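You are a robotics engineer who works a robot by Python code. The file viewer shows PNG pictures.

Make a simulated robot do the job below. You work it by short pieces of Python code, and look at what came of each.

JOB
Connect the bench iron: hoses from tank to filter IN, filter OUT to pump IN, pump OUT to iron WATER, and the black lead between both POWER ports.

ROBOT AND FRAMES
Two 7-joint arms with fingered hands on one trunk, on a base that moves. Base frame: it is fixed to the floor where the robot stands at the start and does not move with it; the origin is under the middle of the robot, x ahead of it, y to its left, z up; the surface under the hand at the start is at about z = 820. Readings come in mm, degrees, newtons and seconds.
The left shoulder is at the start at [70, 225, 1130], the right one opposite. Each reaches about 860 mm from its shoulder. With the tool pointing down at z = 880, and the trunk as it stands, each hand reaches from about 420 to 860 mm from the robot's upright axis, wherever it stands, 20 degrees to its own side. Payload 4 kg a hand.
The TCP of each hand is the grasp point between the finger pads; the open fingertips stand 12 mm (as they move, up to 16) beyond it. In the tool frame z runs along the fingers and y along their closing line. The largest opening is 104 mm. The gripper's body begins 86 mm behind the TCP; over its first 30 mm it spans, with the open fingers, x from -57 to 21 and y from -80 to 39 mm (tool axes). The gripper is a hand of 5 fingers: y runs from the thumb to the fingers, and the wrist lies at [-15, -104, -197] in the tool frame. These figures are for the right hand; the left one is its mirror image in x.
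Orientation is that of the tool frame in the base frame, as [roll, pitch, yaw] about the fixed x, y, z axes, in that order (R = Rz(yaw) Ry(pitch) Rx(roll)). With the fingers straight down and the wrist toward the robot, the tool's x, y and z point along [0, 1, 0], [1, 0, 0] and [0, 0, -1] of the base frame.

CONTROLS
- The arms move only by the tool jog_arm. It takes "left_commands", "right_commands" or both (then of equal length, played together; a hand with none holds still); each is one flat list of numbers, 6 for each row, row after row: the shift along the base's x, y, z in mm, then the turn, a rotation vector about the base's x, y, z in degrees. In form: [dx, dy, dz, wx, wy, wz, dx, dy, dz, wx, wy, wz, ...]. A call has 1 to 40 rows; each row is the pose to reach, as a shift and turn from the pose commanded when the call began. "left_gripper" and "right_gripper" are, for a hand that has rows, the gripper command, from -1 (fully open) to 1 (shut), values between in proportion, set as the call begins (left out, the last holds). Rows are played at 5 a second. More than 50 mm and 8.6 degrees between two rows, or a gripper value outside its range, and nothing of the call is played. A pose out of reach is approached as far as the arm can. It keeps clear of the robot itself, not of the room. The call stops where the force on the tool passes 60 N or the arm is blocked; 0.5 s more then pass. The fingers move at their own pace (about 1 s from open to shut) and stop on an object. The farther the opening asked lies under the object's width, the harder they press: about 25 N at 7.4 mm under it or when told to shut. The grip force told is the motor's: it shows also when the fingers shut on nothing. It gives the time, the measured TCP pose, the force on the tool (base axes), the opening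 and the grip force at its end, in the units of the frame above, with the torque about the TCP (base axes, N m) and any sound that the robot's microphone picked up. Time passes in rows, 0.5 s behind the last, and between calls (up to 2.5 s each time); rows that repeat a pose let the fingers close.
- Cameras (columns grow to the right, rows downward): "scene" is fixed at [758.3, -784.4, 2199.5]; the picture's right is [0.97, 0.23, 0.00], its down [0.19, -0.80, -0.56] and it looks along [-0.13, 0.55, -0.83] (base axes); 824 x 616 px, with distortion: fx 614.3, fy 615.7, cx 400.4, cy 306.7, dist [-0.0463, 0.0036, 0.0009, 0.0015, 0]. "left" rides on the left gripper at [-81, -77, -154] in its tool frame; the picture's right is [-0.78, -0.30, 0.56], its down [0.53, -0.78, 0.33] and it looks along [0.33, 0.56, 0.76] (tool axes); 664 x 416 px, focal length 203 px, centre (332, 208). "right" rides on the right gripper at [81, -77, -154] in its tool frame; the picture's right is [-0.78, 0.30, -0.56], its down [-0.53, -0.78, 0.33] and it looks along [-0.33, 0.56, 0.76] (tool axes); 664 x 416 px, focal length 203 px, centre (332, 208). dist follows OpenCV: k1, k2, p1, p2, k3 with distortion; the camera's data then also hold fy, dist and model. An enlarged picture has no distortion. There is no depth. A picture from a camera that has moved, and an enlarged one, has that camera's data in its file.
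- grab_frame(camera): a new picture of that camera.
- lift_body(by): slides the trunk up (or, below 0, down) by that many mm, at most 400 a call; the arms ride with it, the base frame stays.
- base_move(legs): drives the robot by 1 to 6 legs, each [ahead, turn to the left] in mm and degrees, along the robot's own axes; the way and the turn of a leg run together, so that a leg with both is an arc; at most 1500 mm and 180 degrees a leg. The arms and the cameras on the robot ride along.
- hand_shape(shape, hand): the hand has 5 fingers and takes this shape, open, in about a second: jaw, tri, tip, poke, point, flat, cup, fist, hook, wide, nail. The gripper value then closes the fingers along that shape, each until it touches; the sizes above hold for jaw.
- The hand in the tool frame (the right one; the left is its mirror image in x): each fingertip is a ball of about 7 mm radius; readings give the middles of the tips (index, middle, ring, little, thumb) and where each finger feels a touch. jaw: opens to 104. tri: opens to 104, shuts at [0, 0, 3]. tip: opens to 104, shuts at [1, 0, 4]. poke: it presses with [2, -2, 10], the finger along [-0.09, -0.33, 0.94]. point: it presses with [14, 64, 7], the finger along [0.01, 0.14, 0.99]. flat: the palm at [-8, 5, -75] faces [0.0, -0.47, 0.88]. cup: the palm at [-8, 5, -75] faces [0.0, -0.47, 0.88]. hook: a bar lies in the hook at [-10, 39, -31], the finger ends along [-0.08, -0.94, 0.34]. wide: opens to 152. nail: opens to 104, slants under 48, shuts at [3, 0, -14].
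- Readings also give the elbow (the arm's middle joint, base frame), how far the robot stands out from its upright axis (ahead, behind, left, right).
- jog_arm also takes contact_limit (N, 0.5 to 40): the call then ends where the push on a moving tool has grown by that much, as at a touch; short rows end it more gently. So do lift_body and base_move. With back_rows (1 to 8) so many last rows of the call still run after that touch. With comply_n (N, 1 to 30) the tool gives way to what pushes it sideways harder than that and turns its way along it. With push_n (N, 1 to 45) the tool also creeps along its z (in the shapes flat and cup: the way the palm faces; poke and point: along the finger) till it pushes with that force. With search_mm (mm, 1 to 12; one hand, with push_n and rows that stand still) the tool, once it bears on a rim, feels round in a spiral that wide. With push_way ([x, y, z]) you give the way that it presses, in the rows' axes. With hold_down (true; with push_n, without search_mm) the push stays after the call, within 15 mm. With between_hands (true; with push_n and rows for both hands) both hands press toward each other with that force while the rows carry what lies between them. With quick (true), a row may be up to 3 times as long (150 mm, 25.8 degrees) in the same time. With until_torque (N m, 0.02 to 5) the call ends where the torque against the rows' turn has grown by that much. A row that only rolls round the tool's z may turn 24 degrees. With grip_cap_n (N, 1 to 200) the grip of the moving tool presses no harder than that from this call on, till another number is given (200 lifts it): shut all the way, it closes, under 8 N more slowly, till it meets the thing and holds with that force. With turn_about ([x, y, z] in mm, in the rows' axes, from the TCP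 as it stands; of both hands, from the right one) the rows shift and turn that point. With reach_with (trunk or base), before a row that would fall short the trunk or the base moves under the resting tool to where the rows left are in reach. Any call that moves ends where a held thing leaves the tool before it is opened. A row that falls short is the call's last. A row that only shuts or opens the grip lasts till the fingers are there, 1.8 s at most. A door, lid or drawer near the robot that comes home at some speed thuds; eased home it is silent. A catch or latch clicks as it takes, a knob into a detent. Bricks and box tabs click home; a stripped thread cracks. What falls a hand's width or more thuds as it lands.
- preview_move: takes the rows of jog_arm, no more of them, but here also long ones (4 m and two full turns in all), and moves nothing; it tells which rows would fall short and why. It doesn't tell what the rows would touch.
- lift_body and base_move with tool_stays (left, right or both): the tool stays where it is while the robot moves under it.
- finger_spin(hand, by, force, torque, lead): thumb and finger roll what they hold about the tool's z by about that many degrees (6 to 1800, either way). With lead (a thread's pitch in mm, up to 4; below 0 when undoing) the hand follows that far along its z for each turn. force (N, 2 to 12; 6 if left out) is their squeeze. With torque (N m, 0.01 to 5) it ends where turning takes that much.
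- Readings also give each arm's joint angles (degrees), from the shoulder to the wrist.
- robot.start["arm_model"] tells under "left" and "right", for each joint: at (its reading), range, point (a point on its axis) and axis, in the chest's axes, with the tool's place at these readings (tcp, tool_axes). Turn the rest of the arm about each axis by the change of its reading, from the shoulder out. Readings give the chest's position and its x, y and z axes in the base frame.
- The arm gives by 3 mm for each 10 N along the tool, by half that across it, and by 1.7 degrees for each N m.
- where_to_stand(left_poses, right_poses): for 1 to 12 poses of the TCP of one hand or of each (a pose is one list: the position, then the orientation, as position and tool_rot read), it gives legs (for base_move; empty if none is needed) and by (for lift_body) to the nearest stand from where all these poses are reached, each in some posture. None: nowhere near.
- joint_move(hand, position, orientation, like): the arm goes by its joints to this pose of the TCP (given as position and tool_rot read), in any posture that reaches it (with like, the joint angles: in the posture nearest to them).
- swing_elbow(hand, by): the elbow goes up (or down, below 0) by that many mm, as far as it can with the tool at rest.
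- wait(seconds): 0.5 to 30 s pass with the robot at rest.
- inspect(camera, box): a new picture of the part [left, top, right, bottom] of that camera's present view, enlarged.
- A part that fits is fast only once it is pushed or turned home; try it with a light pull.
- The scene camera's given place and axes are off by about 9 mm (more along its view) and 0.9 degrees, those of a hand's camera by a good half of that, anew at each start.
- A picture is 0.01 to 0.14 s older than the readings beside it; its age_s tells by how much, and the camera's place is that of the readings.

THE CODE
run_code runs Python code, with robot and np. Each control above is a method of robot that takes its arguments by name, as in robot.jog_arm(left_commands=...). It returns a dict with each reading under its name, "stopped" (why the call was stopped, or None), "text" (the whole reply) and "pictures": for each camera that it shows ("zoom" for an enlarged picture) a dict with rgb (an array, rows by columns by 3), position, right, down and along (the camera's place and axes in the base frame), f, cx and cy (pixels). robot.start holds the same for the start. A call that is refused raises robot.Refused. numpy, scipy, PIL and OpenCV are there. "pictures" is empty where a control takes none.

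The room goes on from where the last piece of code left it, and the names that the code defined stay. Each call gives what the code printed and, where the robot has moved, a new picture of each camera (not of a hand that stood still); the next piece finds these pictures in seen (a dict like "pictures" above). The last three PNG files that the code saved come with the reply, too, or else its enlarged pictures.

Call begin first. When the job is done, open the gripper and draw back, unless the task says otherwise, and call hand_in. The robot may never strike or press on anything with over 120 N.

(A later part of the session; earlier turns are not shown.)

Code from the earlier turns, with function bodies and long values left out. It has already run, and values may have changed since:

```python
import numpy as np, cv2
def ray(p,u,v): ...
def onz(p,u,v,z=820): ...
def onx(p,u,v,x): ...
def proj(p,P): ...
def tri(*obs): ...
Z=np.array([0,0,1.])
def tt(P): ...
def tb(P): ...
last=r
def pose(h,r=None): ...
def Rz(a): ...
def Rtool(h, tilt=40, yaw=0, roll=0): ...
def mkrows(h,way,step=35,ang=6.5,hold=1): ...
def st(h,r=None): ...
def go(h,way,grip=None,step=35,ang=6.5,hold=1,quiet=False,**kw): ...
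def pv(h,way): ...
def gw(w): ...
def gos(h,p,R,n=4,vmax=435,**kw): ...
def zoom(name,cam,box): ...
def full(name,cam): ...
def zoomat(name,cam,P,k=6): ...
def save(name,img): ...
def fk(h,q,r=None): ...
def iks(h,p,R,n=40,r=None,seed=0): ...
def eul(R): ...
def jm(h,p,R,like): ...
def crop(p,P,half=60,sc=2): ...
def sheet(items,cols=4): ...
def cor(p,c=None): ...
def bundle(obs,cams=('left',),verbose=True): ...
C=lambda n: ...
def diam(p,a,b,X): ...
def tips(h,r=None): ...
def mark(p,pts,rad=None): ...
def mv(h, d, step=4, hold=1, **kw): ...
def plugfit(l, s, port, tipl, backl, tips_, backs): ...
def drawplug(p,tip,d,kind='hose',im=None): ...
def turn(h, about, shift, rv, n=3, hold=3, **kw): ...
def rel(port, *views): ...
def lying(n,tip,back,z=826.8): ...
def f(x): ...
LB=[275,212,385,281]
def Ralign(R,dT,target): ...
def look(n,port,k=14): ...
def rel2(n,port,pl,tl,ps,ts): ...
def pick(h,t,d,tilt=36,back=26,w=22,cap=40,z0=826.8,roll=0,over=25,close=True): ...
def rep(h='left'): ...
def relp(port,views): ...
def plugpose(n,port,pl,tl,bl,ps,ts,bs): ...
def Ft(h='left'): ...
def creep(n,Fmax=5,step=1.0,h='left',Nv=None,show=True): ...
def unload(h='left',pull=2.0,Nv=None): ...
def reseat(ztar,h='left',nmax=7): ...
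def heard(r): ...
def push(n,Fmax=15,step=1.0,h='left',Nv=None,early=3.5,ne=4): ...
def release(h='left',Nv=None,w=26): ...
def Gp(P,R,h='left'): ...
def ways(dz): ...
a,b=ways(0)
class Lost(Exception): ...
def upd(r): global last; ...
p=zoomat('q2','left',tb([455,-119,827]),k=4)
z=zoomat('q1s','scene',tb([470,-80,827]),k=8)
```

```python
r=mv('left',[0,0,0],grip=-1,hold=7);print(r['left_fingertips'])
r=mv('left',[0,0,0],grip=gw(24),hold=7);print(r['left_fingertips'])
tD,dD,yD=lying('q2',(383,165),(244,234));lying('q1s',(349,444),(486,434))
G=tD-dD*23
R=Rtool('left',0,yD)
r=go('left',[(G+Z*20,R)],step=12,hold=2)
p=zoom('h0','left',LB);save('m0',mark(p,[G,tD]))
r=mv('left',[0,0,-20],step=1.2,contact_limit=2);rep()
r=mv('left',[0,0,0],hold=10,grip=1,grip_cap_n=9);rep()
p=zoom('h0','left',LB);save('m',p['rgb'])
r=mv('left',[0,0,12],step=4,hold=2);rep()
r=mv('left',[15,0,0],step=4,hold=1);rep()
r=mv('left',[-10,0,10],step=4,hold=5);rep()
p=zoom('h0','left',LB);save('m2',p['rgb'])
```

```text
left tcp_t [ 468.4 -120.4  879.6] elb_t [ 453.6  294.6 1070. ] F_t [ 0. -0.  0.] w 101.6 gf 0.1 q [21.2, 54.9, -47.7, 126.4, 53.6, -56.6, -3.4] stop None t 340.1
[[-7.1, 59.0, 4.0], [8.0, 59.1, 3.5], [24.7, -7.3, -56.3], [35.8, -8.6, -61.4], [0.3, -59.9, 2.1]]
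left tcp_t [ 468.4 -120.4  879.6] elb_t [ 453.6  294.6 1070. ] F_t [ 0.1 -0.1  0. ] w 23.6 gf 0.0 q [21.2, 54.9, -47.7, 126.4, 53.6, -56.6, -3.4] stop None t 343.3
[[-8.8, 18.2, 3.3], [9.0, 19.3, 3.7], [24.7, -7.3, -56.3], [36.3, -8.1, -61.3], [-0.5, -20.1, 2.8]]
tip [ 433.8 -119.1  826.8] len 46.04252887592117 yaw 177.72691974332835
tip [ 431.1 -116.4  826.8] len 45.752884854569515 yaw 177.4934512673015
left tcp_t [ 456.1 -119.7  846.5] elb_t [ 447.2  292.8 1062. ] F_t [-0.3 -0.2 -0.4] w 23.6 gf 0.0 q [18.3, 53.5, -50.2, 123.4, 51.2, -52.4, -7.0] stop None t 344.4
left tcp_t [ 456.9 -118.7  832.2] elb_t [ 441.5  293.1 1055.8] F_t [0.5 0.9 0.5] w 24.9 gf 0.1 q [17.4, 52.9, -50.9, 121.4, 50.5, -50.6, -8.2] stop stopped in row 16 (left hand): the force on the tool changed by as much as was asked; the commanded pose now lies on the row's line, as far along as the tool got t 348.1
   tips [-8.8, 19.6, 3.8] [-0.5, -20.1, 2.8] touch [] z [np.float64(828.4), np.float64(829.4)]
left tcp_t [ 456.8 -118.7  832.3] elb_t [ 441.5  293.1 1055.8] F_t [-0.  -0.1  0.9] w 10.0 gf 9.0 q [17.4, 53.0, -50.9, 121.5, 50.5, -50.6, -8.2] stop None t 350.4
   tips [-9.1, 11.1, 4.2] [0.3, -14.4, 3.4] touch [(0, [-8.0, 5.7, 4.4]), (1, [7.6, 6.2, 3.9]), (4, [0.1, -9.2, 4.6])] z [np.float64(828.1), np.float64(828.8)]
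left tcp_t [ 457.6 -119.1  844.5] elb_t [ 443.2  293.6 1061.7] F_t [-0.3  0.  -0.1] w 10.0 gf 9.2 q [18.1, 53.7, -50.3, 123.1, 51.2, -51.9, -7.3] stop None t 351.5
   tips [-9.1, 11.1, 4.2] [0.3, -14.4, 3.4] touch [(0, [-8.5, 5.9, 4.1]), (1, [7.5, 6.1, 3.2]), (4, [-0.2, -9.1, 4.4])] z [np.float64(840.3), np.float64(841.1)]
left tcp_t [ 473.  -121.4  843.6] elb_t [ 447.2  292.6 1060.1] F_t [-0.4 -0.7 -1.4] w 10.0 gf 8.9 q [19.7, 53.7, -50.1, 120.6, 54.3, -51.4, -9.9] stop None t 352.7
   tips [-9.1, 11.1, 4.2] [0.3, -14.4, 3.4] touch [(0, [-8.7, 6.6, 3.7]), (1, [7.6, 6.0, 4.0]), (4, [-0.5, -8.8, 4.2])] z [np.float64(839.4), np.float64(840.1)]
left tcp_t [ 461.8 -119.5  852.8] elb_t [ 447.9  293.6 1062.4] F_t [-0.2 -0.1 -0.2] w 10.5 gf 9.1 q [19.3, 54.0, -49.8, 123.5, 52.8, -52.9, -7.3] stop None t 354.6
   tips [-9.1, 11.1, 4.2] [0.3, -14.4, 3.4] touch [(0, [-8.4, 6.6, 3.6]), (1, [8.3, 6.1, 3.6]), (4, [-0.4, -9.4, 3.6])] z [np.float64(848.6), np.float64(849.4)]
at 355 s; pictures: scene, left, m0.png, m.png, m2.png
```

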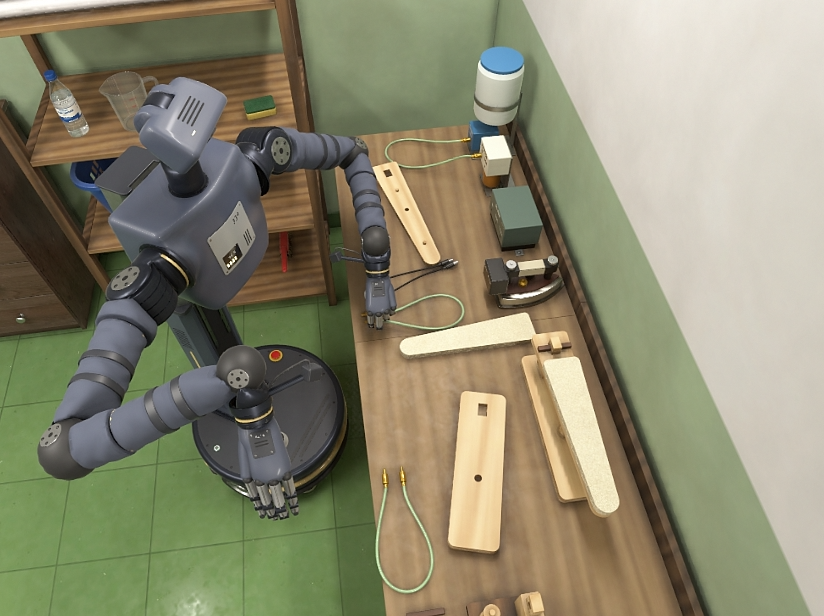

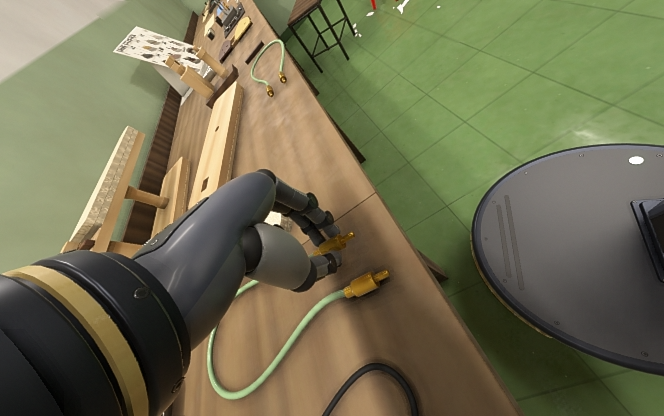

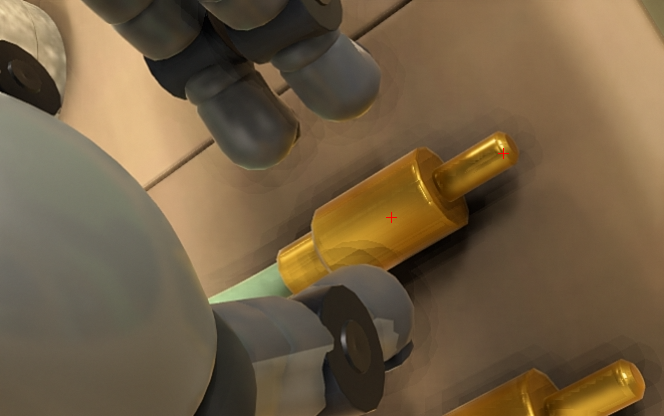

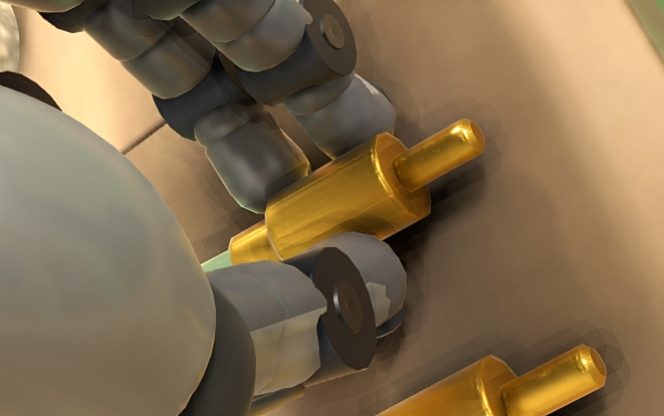

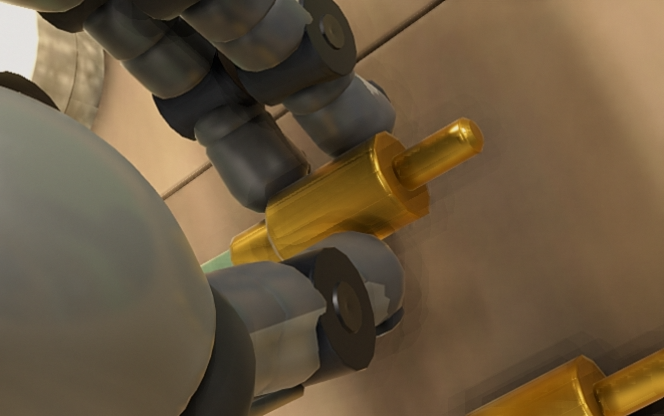

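```python
r=upd(robot.lift_body(by=150));st('left');rep()
a,b=ways(0)
r=go('left',a[:2],step=15,ang=4);rep()
p=zoom('h0','left',LB);save('m',p['rgb'])
z=zoomat('tmp','scene',tb([620,0,900]),k=2.5);save('m2',z['rgb'])
```

```text
left tcp_t [ 462.  -121.5 1002.9] elb_t [ 449.2  295.3 1211.4] F_t [-0.5 -0.2  0.5] w 9.2 gf 8.7 q [19.4, 54.0, -49.6, 123.7, 52.8, -53.2, -7.3] stop None t 357.0
   tips [-9.3, 9.7, 3.5] [0.3, -14.4, 3.4] touch [(0, [-7.3, 4.0, 3.0]), (1, [8.0, 5.9, 4.2]), (4, [0.5, -9.7, 4.6])] z [np.float64(999.4), np.float64(999.4)]
left tcp_t [ 579.3 -109.1 1060.2] elb_t [ 422.6  265.8 1169. ] F_t [-1.1 -0.1  0.3] w 9.3 gf 8.9 q [13.0, 44.0, -27.8, 125.4, 24.5, -77.9, 54.0] stop None t 361.1
   tips [-9.3, 9.7, 3.5] [0.3, -14.4, 3.4] touch [(0, [-7.8, 5.5, 3.6]), (1, [7.8, 5.6, 4.1]), (4, [-0.8, -9.4, 3.8])] z [np.float64(1058.3), np.float64(1056.8)]
at 362 s; pictures: scene, right, left, m.png, m2.png
```

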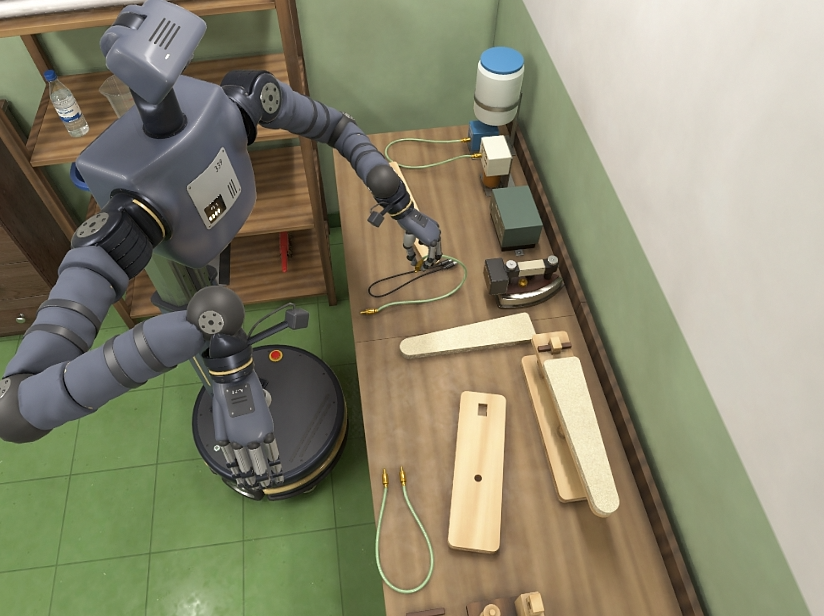

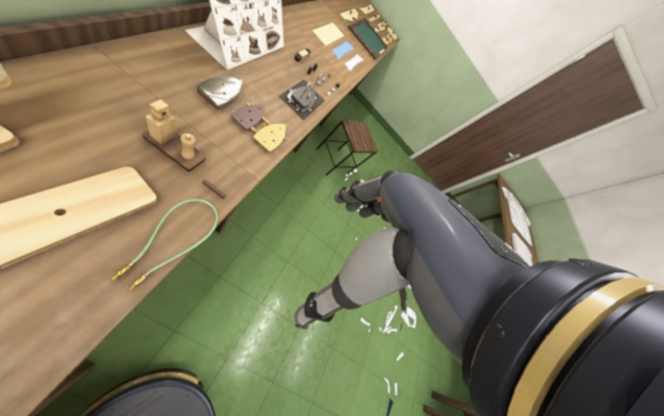

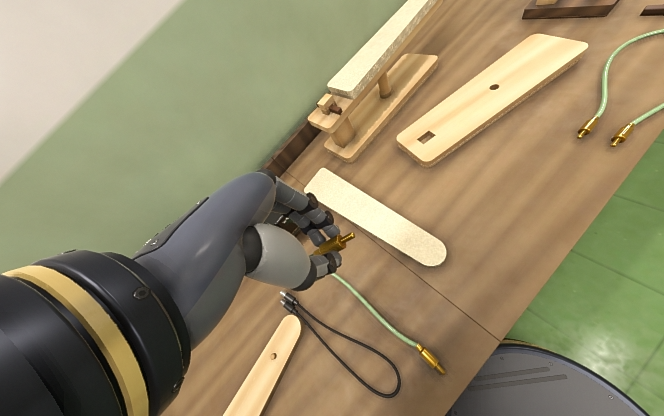

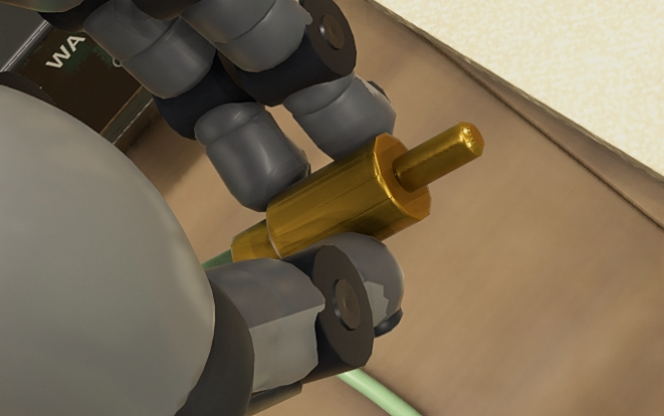

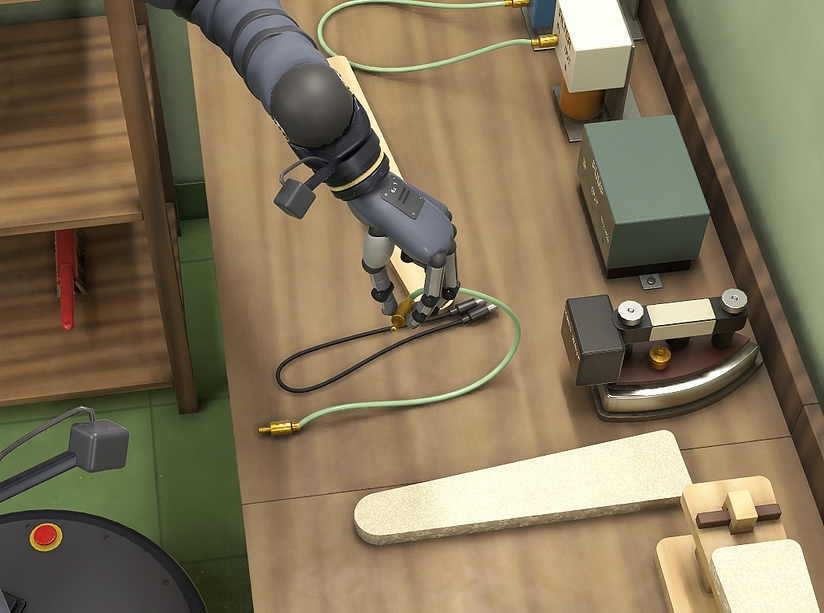

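```python
r=go('left',a[2:],step=15,ang=4);rep()
r=go('left',b,step=15,ang=4);rep()
p=zoom('h0','left',LB);save('m',p['rgb'])
z=zoomat('tmp','scene',tb([620,100,900]),k=2.5);save('m2',z['rgb'])
```

```text
left tcp_t [ 690.3  -18.7 1070.9] elb_t [ 401.5  257.2 1153.4] F_t [ 0.4  0.2 -0.5] w 9.3 gf 8.7 q [8.8, 38.8, -12.7, 117.6, 8.2, -88.6, 85.1] stop None t 364.6
   tips [-9.3, 9.7, 3.5] [0.3, -14.4, 3.4] touch [(0, [-8.0, 5.3, 3.7]), (1, [7.6, 6.1, 4.3]), (4, [0.6, -8.8, 4.2])] z [np.float64(1070.8), np.float64(1067.6)]
left tcp_t [ 760.2  248.1 1019.2] elb_t [ 382.3  271.6 1151.8] F_t [-0.5 -0.  -1. ] w 11.2 gf 9.6 q [4.4, 38.7, 9.4, 92.1, -3.5, -96.1, 110.5] stop None t 369.0
   tips [-8.7, 10.6, 4.0] [0.5, -13.8, 1.9] touch [(0, [-8.8, 6.4, 4.6]), (1, [7.6, 7.2, 5.5]), (4, [-1.4, -8.4, 4.4])] z [np.float64(1018.4), np.float64(1017.3)]
at 369 s; pictures: scene, left, m.png, m2.png
```

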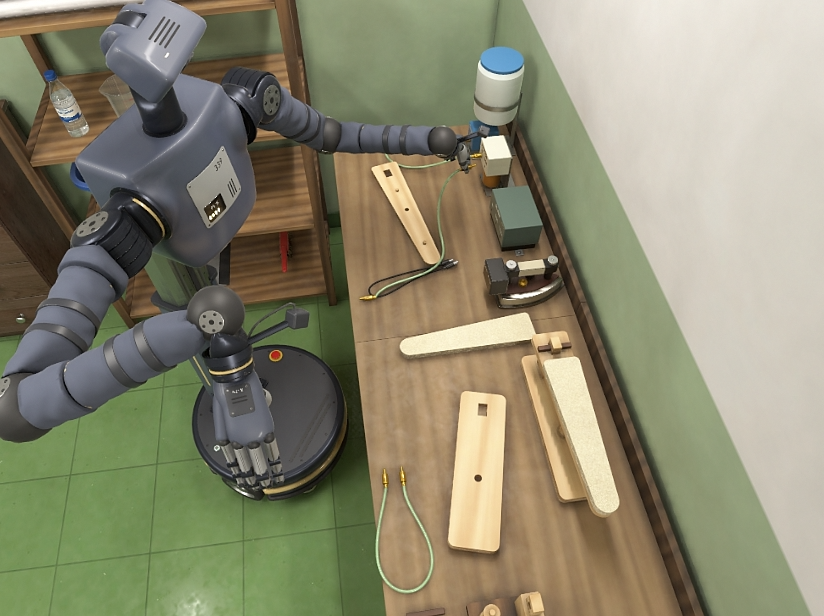

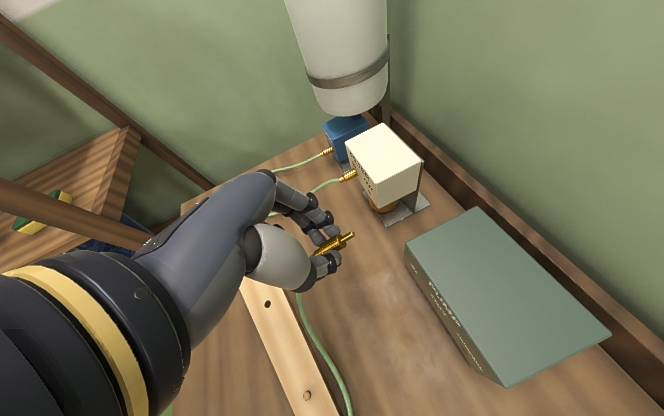

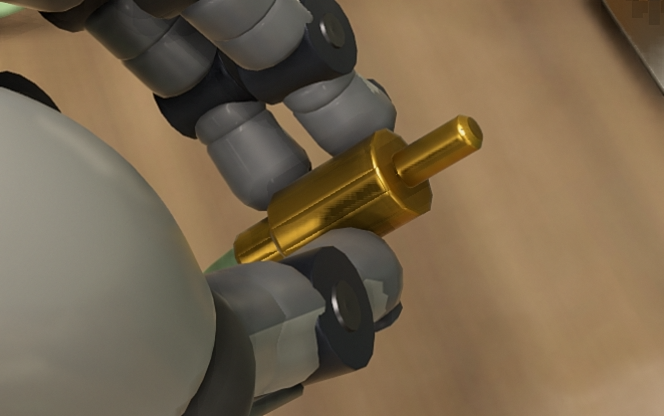

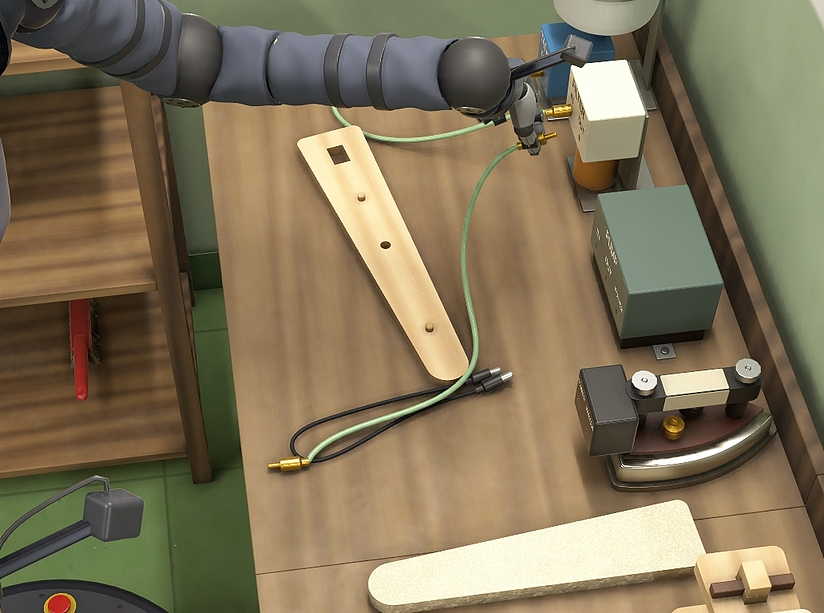

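```python
r=go('left',[(tb([785,290,1030]),Rtool('left',10,8))],step=15,ang=4)
r=upd(robot.lift_body(by=-150));st('left');rep()
r=go('left',[(tb([785,290,842]),Rtool('left',0,12))],step=10,ang=3,hold=1)
r=mv('left',[0,0,-14],step=1.2,contact_limit=1.5);rep()
z=zoomat('tmp','scene',tb([620,100,850]),k=2.5);save('m2',z['rgb'])
```

```text
left tcp_t [ 786.   291.9 1030. ] elb_t [ 452.   244.7 1183. ] F_t [ 0.   0.  -0.2] w 11.2 gf 8.8 q [21.1, 41.0, 6.5, 71.3, -4.0, -103.7, 106.8] stop None t 370.6
left tcp_t [786.6 290.2 881.3] elb_t [ 450.7  249.  1031.3] F_t [-0.6 -0.6 -1.3] w 11.9 gf 6.1 q [21.0, 41.7, 5.6, 71.5, -2.9, -103.8, 107.5] stop None t 373.1
   tips [-8.7, 10.6, 4.0] [-0.6, -14.9, 1.8] touch [(0, [-7.7, 6.7, 4.4]), (1, [7.1, 6.2, 3.9]), (4, [-0.8, -9.3, 3.8])] z [np.float64(878.9), np.float64(879.6)]
left tcp_t [784.1 289.6 840.1] elb_t [ 482.5  214.  1044.8] F_t [-0.2  1.1 -0.3] w 11.9 gf 5.6 q [31.7, 39.3, 1.5, 52.0, -4.0, -102.5, 104.9] stop None t 374.5
left tcp_t [784.8 291.1 831.9] elb_t [ 481.6  212.  1045.9] F_t [-0.  -0.6  0.7] w 11.6 gf 7.0 q [31.6, 38.9, 1.5, 50.8, -4.2, -101.2, 105.3] stop stopped in row 9 (left hand): the force on the tool changed by as much as was asked; the commanded pose now lies on the row's line, as far along as the tool got t 376.9
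   tips [-8.0, 10.2, 4.7] [-0.6, -14.9, 1.8] touch [(0, [-8.0, 6.4, 5.6]), (1, [7.0, 6.0, 4.8]), (4, [-1.4, -9.4, 4.0])] z [np.float64(827.2), np.float64(830.1)]
at 377 s; pictures: scene, right, left, m2.png
```

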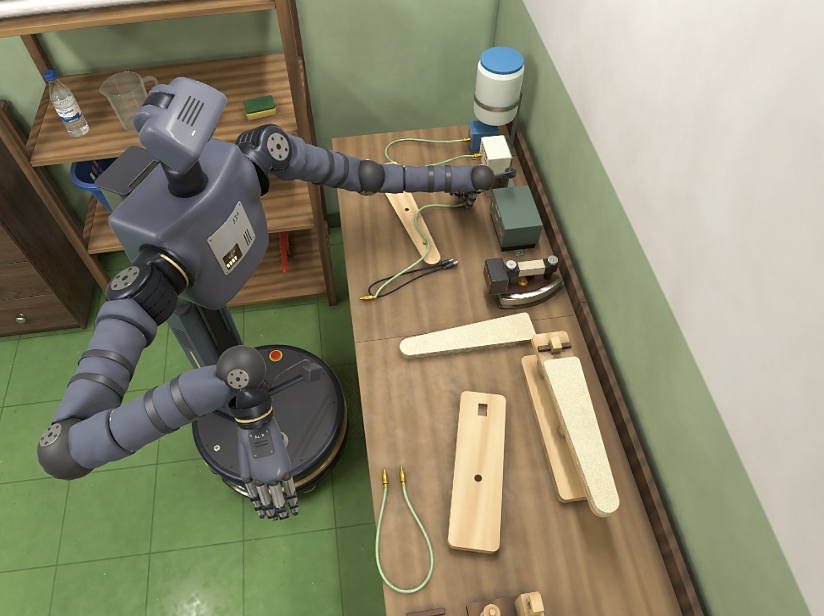

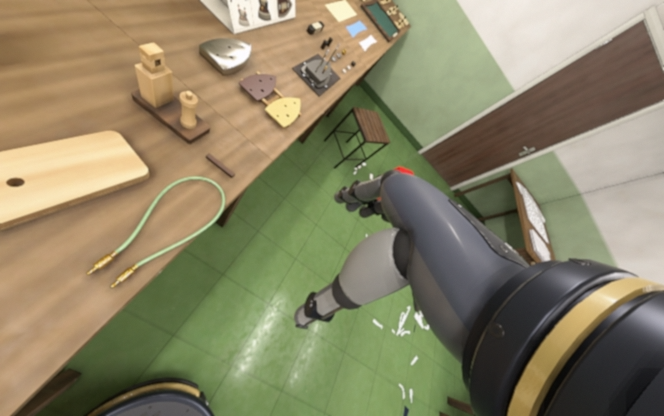

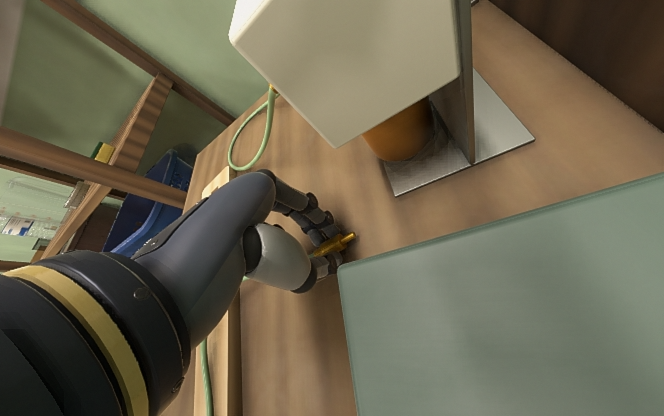

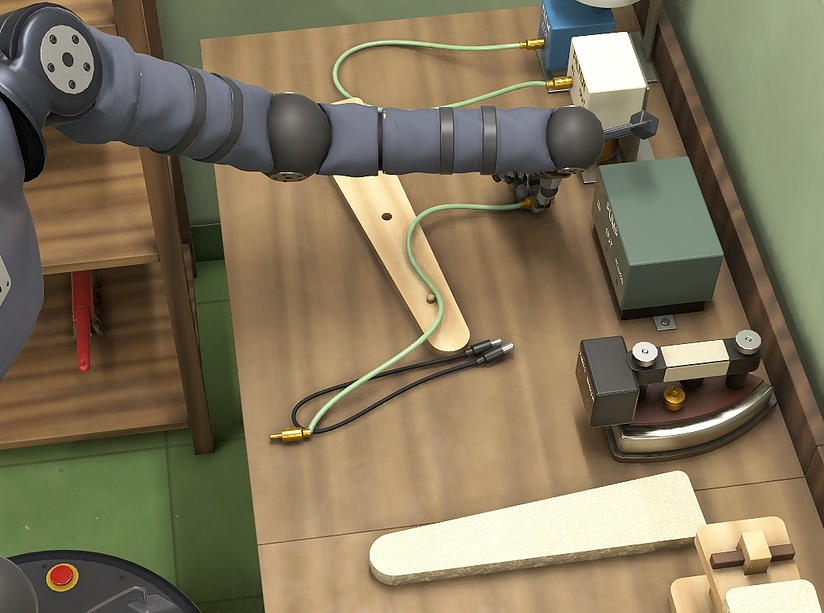

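```python
r=mv('left',[0,0,0],grip=gw(26),hold=5)
r=mv('left',[-5,0,40],step=10,hold=0)
r=go('left',[(tb([735,265,905]),Rtool('left',36,5))],hold=1)
r=upd(robot.hand_shape(shape='tip',hand='left'))
r=mv('left',[0,0,0],grip=gw(22),hold=6)
p=zoomat('q1','left',tb([800,292,827]),k=4);save('m',p['rgb'])
z=zoomat('q1s','scene',tb([810,300,835]),k=9);save('m2',z['rgb'])
```

```text
left tcp_t [784.9 291.3 831.7] elb_t [ 481.6  212.  1045.9] F_t [-0.1  0.   0.3] w 27.3 gf 0.1 q [31.7, 38.9, 1.5, 50.8, -4.2, -101.2, 105.3] stop None t 379.0
left tcp_t [779.6 291.4 870.8] elb_t [ 480.9  223.6 1048.5] F_t [ 0.2 -0.2 -0.1] w 27.3 gf 0.1 q [30.2, 40.8, 3.1, 58.8, -3.6, -108.1, 103.2] stop None t 380.4
left tcp_t [733.8 262.9 905.7] elb_t [344.2 283.7 986.8] F_t [-0.2 -0.3 -0.5] w 27.3 gf 0.1 q [-4.8, 35.6, 14.5, 105.0, -12.7, -96.9, 125.3] stop None t 382.3
left tcp_t [734.4 262.9 907.2] elb_t [348.  284.5 992. ] F_t [-0.1 -0.2 -0. ] w 21.2 gf 0.1 q [-4.7, 35.6, 14.5, 105.0, -12.6, -97.0, 125.2] stop None t 386.4
at 386 s; pictures: scene, left, m.png, m2.png
```

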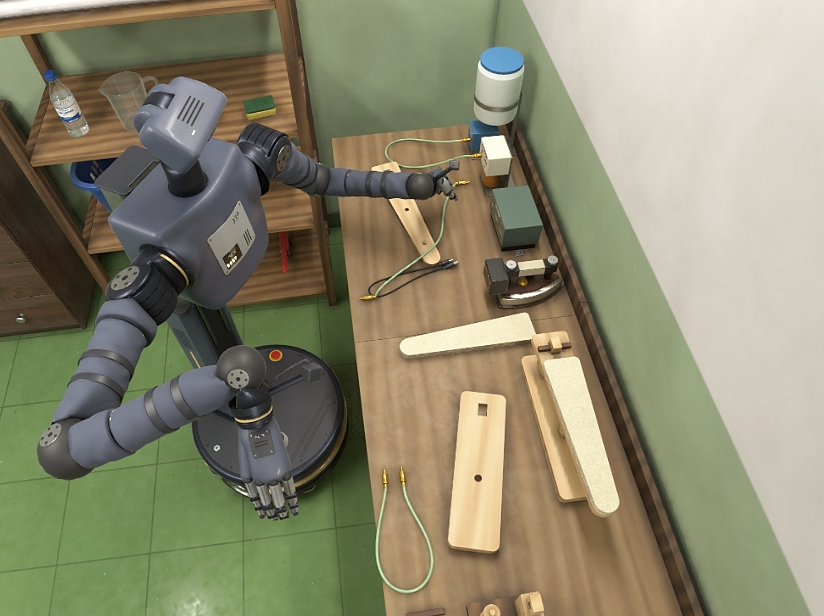

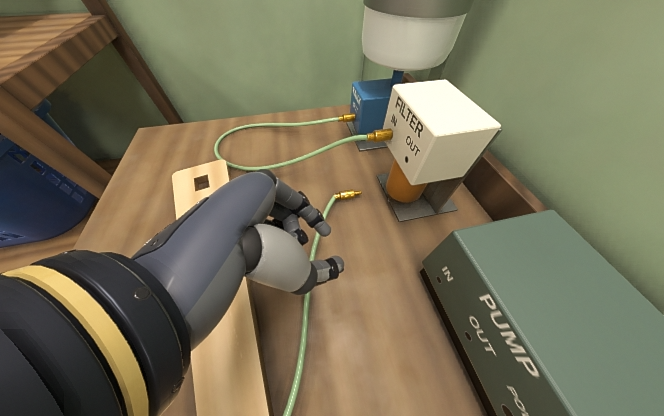

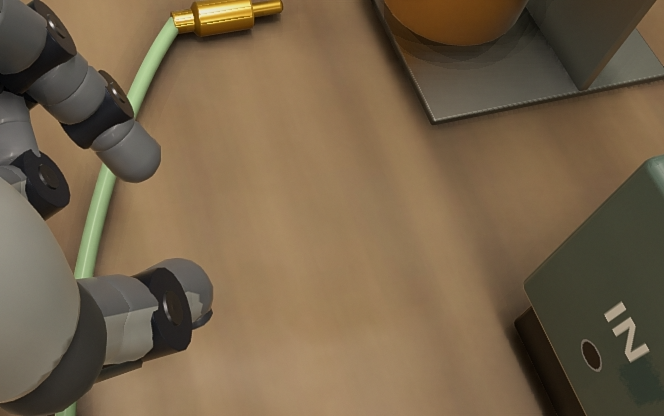

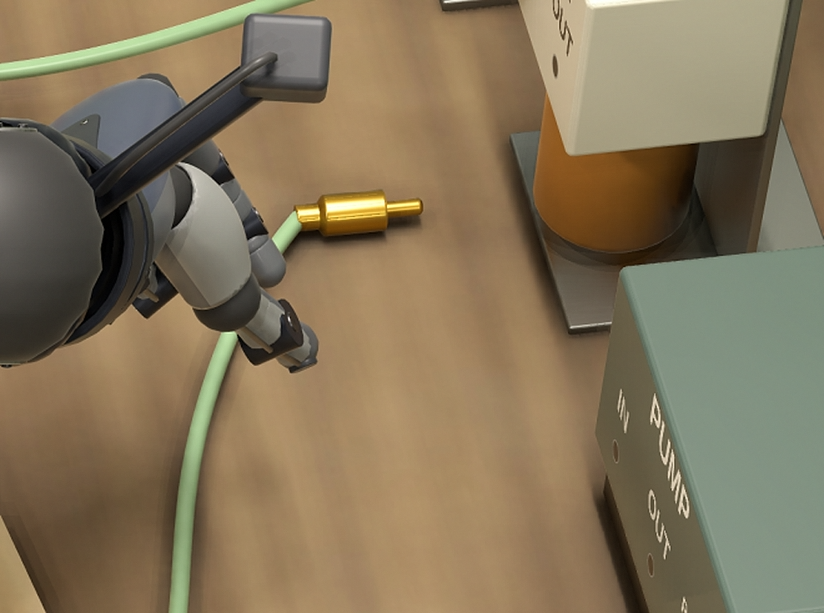

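```python
for uv in [(290,228),(232,335),(205,400),(188,480),(178,600)]: print(tt(onz(C('q1s'),*uv,823)))
for uv in [(170,30),(133,100),(103,185),(86,270)]: print(tt(onz(C('q1'),*uv,823)))
print(tt(tri((C('q1'),433,123),(C('q1s'),569,330))[0]))
a=onz(C('q1s'),215,372,823);b=onz(C('q1s'),200,420,823);G=(a+b)/2;d=tt(b-a);yh=np.degrees(np.arctan2(d[1],d[0]));print(tt(G),yh)
R=Rtool('left',0,yh)
way=[(tb([715,270,900]),Rtool('left',15,-55)),(G+Z*40,R)]
q=pv('left',way)
r=go('left',way,hold=2)
p=zoomat('q2','left',G,k=3);save('m',mark(p,[a,b]))
```

```text
[766.8 380.  823. ]
[737.2 330.5 823. ]
[722.5 300.8 823. ]
[710.3 264.2 823. ]
[697.8 210.2 823. ]
[766.5 380.3 823. ]
[745.5 349.9 823. ]
[728.3 316.4 823. ]
[717.5 286.3 823. ]
[855.1 317.6 822.6]
[723.7 302.6 823. ] -112.37079920256092
every row is in reach
left fingertips at the last pose, as now bent (base frame): [[583.0, 545.0, 858.0], [561.0, 555.0, 909.0], [558.0, 571.0, 917.0], [557.0, 582.0, 924.0], [546.0, 546.0, 859.0]]
left tcp_t [724.2 304.7 862.6] elb_t [ 340.3  413.9 1152.6] F_t [-0.3 -0.2 -0.2] w 21.2 gf 0.0 q [-44.4, 66.8, 30.5, 85.1, 82.7, -36.5, -12.8] stop None t 390.9
at 391 s; pictures: scene, left, m.png
```

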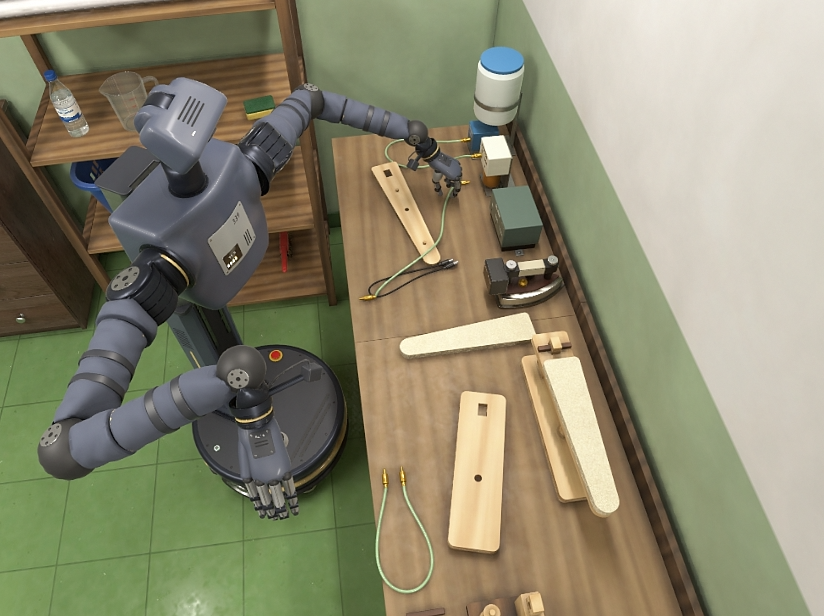

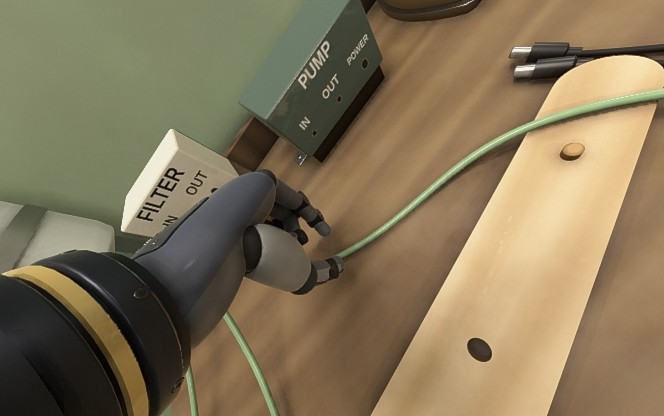

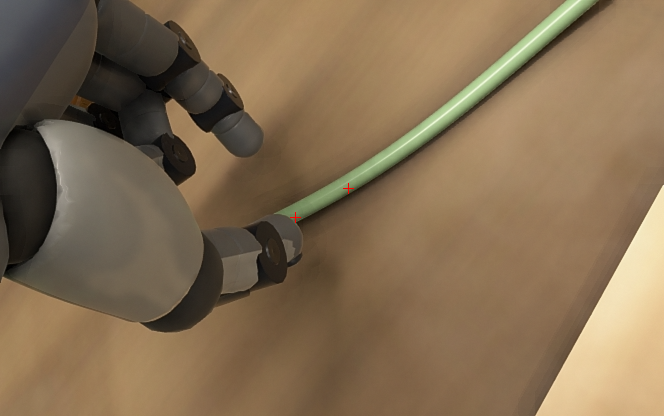

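```python
p=zoom('lead1','left',[490,25,600,94]);save('m0',p['rgb'])
r=mv('left',[0,0,-20],step=10,hold=0)
r=mv('left',[0,0,-16],step=1.2,contact_limit=1.5);rep()
r=mv('left',[0,0,0],hold=9,grip=1,grip_cap_n=6);rep()
try:
    r=mv('left',[-5,-90,0.5],step=6,hold=1);rep()
except Lost as e: print(e)
z=zoomat('tmp','scene',tb([720,200,850]),k=3.5);save('m2',z['rgb'])
```

```text
left tcp_t [724.3 304.1 840.3] elb_t [ 346.8  412.6 1150.4] F_t [-0.6 -0.4 -0.1] w 21.2 gf 0.0 q [-40.6, 66.8, 24.5, 82.6, 83.5, -33.9, -14.3] stop None t 391.7
left tcp_t [723.7 304.4 831.2] elb_t [ 348.2  407.8 1145.9] F_t [ 0.7  0.2 -0.6] w 24.9 gf 0.1 q [-38.8, 66.4, 22.1, 81.6, 83.6, -33.0, -15.0] stop stopped in row 12 (left hand): the force on the tool changed by as much as was asked; the commanded pose now lies on the row's line, as far along as the tool got t 394.5
   tips [-0.5, 18.2, 4.1] [0.7, -18.7, 2.4] touch [] z [np.float64(827.1), np.float64(828.8)]
left tcp_t [723.8 303.1 832.5] elb_t [ 348.2  407.8 1145.9] F_t [-0.6 -0.   1.6] w 0.0 gf 6.0 q [-38.9, 66.4, 22.3, 81.7, 83.6, -33.0, -14.9] stop None t 398.0
   tips [-2.0, 4.0, 4.2] [-0.2, -8.6, 2.5] touch [] z [np.float64(828.3), np.float64(830.0)]
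left tcp_t [718.8 213.3 833.6] elb_t [ 365.1  401.7 1133.6] F_t [ 0.   1.7 -0.4] w 0.0 gf 5.8 q [-29.4, 66.7, 11.1, 93.1, 60.4, -35.4, 12.1] stop None t 401.8
   tips [-1.9, 5.0, 4.7] [-0.2, -8.6, 2.5] touch [] z [np.float64(828.9), np.float64(831.1)]
at 402 s; pictures: scene, left, m0.png, m2.png
```

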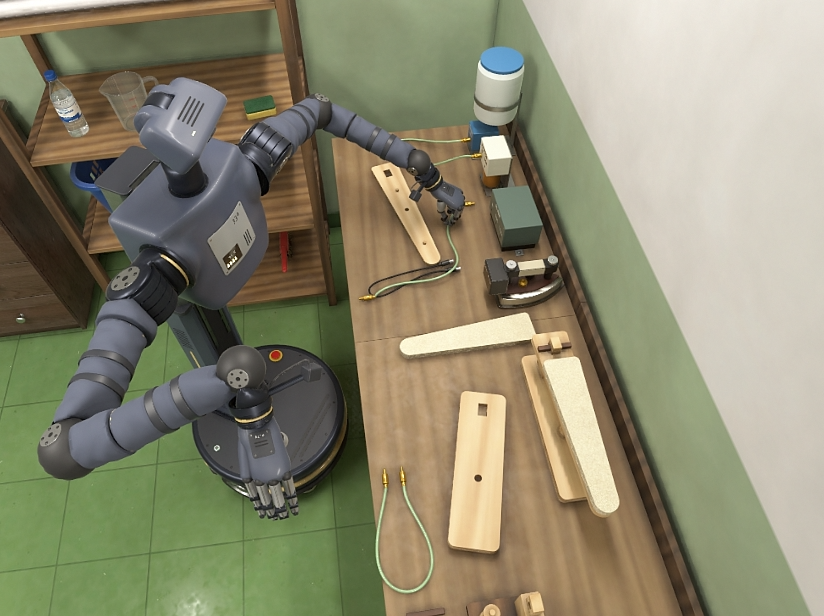

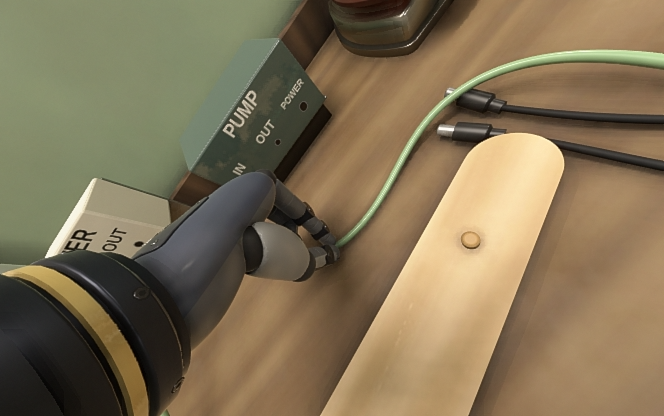

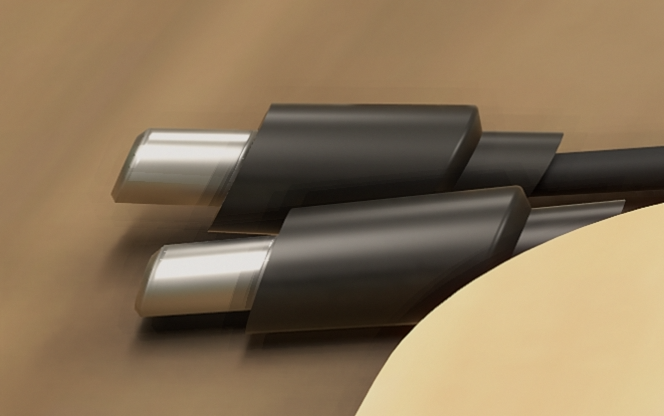

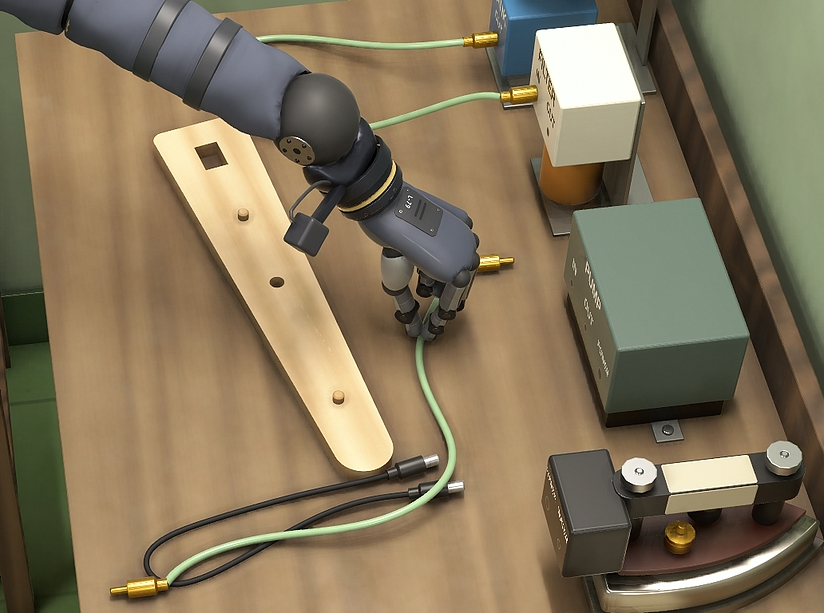

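```python
r=mv('left',[0,0,0],grip=gw(22),hold=5)
r=mv('left',[0,0,45],step=10,hold=0)
r=go('left',[(tb([725,235,900]),Rtool('left',15,-55)),(tb([745,275,895]),Rtool('left',36,3))],hold=2)
p=zoomat('q1','left',tb([795,292,827]),k=4);save('m',p['rgb'])
z=zoomat('q1s','scene',tb([810,300,835]),k=9);save('m2',z['rgb'])
```

```text
left tcp_t [718.9 213.4 833.3] elb_t [ 364.4  396.8 1135.1] F_t [-0.1  0.2  0. ] w 23.3 gf 0.2 q [-29.4, 66.7, 11.1, 93.0, 60.4, -35.4, 12.1] stop None t 403.9
left tcp_t [719.8 214.8 876.8] elb_t [ 363.1  406.  1153.2] F_t [-0.   0.5 -0.3] w 23.3 gf 0.1 q [-37.0, 68.9, 22.1, 97.8, 62.9, -39.9, 13.0] stop None t 405.3
left tcp_t [744.  274.4 895.9] elb_t [333.4 260.8 972.2] F_t [-0.5 -0.2 -0. ] w 23.3 gf 0.0 q [-3.6, 30.0, 19.9, 102.6, -16.8, -90.4, 118.1] stop None t 409.8
at 410 s; pictures: scene, left, m.png, m2.png
```

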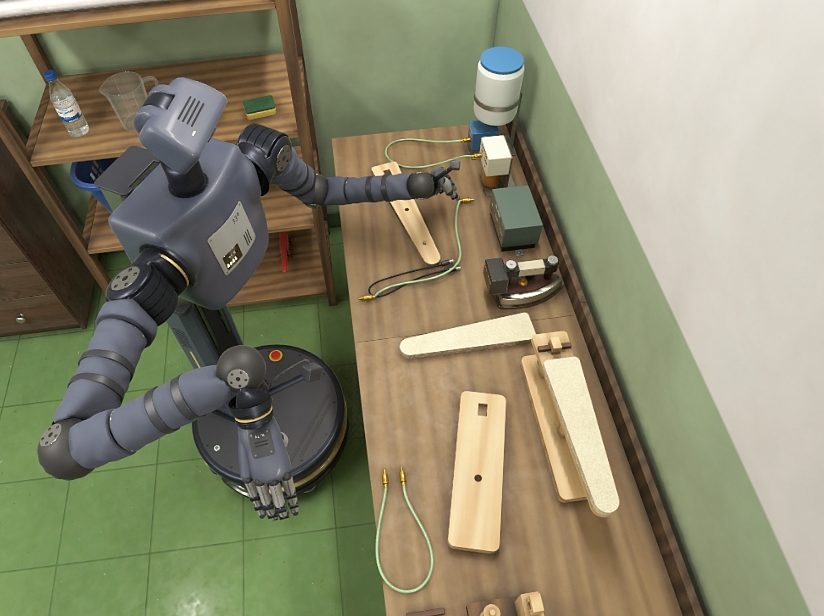

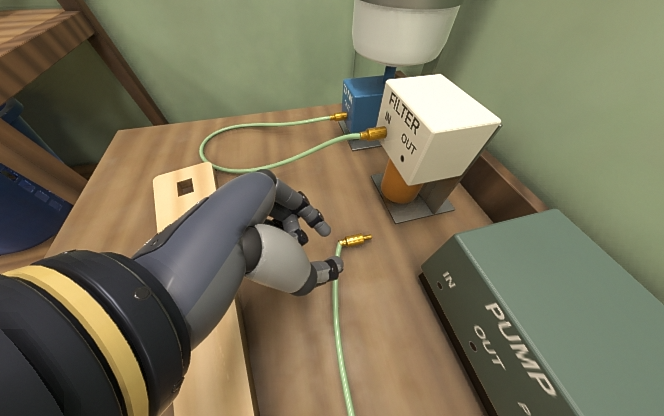

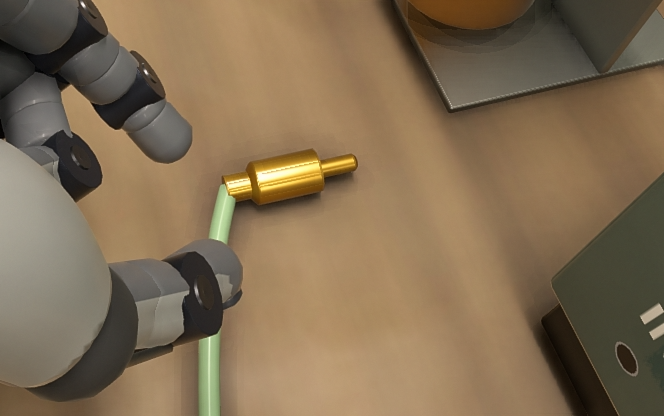

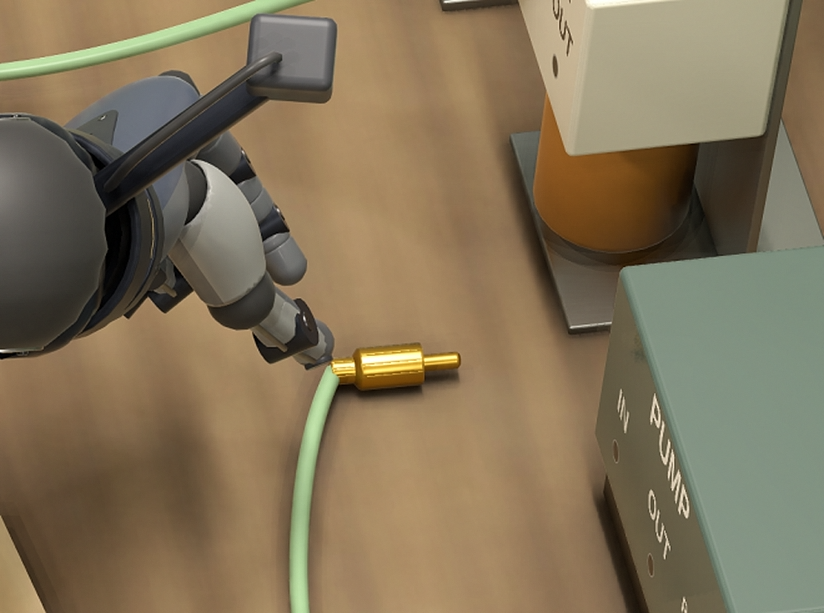

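```python
t,d,yaw=lying('q1',(355,162),(225,188));lying('q1s',(460,359),(334,372))
r=pick('left',t,d,tilt=38,cap=16,back=26.5,over=25)
r=mv('left',[0,0,9],step=3,hold=1);rep()
R=Rtool('left',38,18);off=np.array([-0.6,-1.4,3.8])
r=go('left',[(tb([830,314,842])-R@off,R),(tb([854.8,322.5,840])-R@off,R)],step=7,ang=4,hold=2)
print([tt(x) for x in tips('left')])
p=zoom('h0','left',LB);save('m',mark(p,[tb([855.2,317.6,823.4]),tb([855,345,823.4]),tb([890,318,823.4])]))
z=zoomat('h0s','scene',tb([835,320,870]),k=7);save('m2',z['rgb'])
```

```text
tip [811.6 303.6 826.8] len 45.83187529561356 yaw -0.9540709812944832
tip [813.3 304.8 826.8] len 44.75995742584395 yaw 0.47434439274876367
down [-0.1, 18.0, 4.1] [0.5, -18.4, 3.7] [None, None, None, None, [6.1, -21.2, 10.3]] [array([786. , 323.1, 828.7]), array([784.8, 286.7, 828.8])] G [785.1 304.1 826.8]
left tcp_t [784.5 304.8 838.2] elb_t [343.7 261.7 976.2] F_t [0.5 0.4 3.9] w 7.8 gf 5.6 q [-2.3, 31.3, 19.5, 86.3, -16.6, -71.6, 121.3] stop None t 416.9
shut [-1.0, 8.4, 3.3] [-1.3, -6.8, 0.7] [[2.2, 6.7, 6.9], None, None, None, [1.2, -2.8, 5.5]]
left tcp_t [783.7 304.5 841.8] elb_t [342.4 259.4 973.2] F_t [ 0.9 -0.8  1.5] w 5.7 gf 3.9 q [-2.3, 31.4, 19.8, 87.1, -16.0, -72.7, 120.4] stop None t 418.2
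   tips [-1.9, 6.2, 2.4] [-0.2, -5.1, 1.5] touch [] z [np.float64(841.1), np.float64(840.8)]
left tcp_t [790.7 306.8 842.4] elb_t [356.8 253.6 973.6] F_t [-0.6  1.   0.2] w 5.7 gf 8.4 q [1.1, 30.9, 19.2, 84.4, -18.2, -74.7, 121.8] stop stopped in row 3 (left hand): the held thing left the tool; the commanded pose is now the measured one t 419.2
Traceback (most recent call last):
  File "code83", line 6, in <module>
    r=go('left',[(tb([830,314,842])-R@off,R),(tb([854.8,322.5,840])-R@off,R)],step=7,ang=4,hold=2)
  File "code4", line 38, in go
    r=upd(robot.jog_arm(**k,**kw))
  File "code74", line 8, in upd
    st('left');raise Lost(s)
               ^^^^^^^^^^^^^
Lost: stopped in row 3 (left hand): the held thing left the tool; the commanded pose is now the measured one
at 419 s; pictures: scene, left
```

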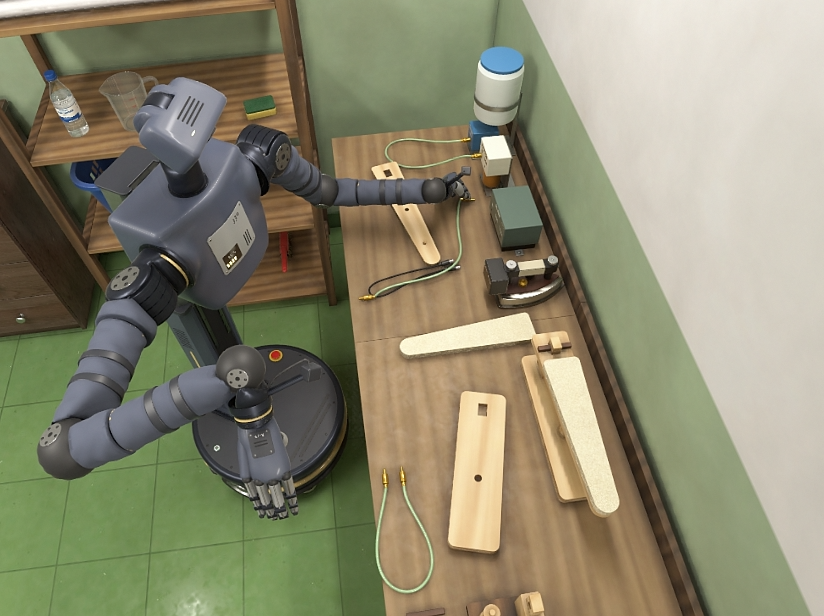

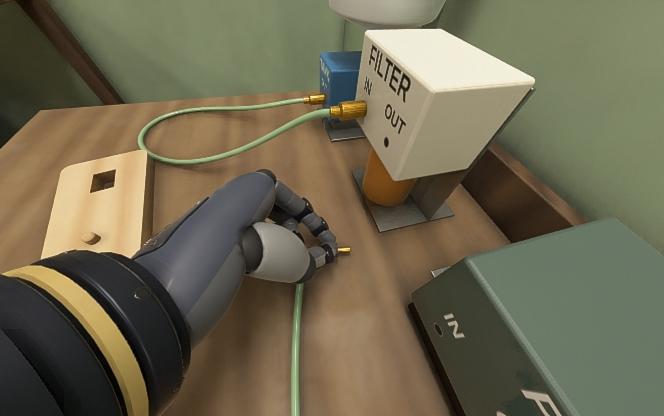

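```python
r=mv('left',[-30,-5,30],step=10,grip=gw(22),hold=5)
p=zoomat('q1','left',tb([795,300,827]),k=5);save('m',p['rgb'])
z=zoomat('q1s','scene',tb([810,300,835]),k=9);save('m2',z['rgb'])
def pick(h,t,d,tilt=36,back=26,w=21,cap=10,z0=826.8,roll=0,over=25):
    dd=tt(d);yaw=np.degrees(np.arctan2(dd[1],dd[0]));G=t-d*back;G[2]=z0
    R=Rtool(h,tilt,yaw,roll);off=np.array([-0.5 if h=='left' else 0.5,-0.5,3.6])
    r=go(h,[(G-R@off+Z*over,R)],grip=gw(w),step=25,hold=3,quiet=True)
    r=go(h,[(G-R@off+Z*8,R)],step=8,hold=1,quiet=True)
    r=mv(h,[0,0,-10],step=1,contact_limit=2,quiet=True);print('G',tt(G),[tt(x) for x in tips(h)]);rep(h)
    r=mv(h,[0,0,0],hold=10,grip=1,grip_cap_n=3,push_n=3,push_way=[0,0,-1]);rep(h)
    r=mv(h,[0,0,0],hold=4,grip=1,grip_cap_n=cap);rep(h)
    assert np.mean(tips(h),0)[2]<z0+5.5,'rode up'
    return r
```

```text
left tcp_t [761.1 300.9 872.3] elb_t [333.3 260.1 971.1] F_t [0.  0.1 0.1] w 22.4 gf 0.1 q [-4.0, 29.8, 22.2, 95.6, -17.1, -81.0, 119.2] stop None t 421.4
at 421 s; pictures: scene, left, m.png, m2.png
```

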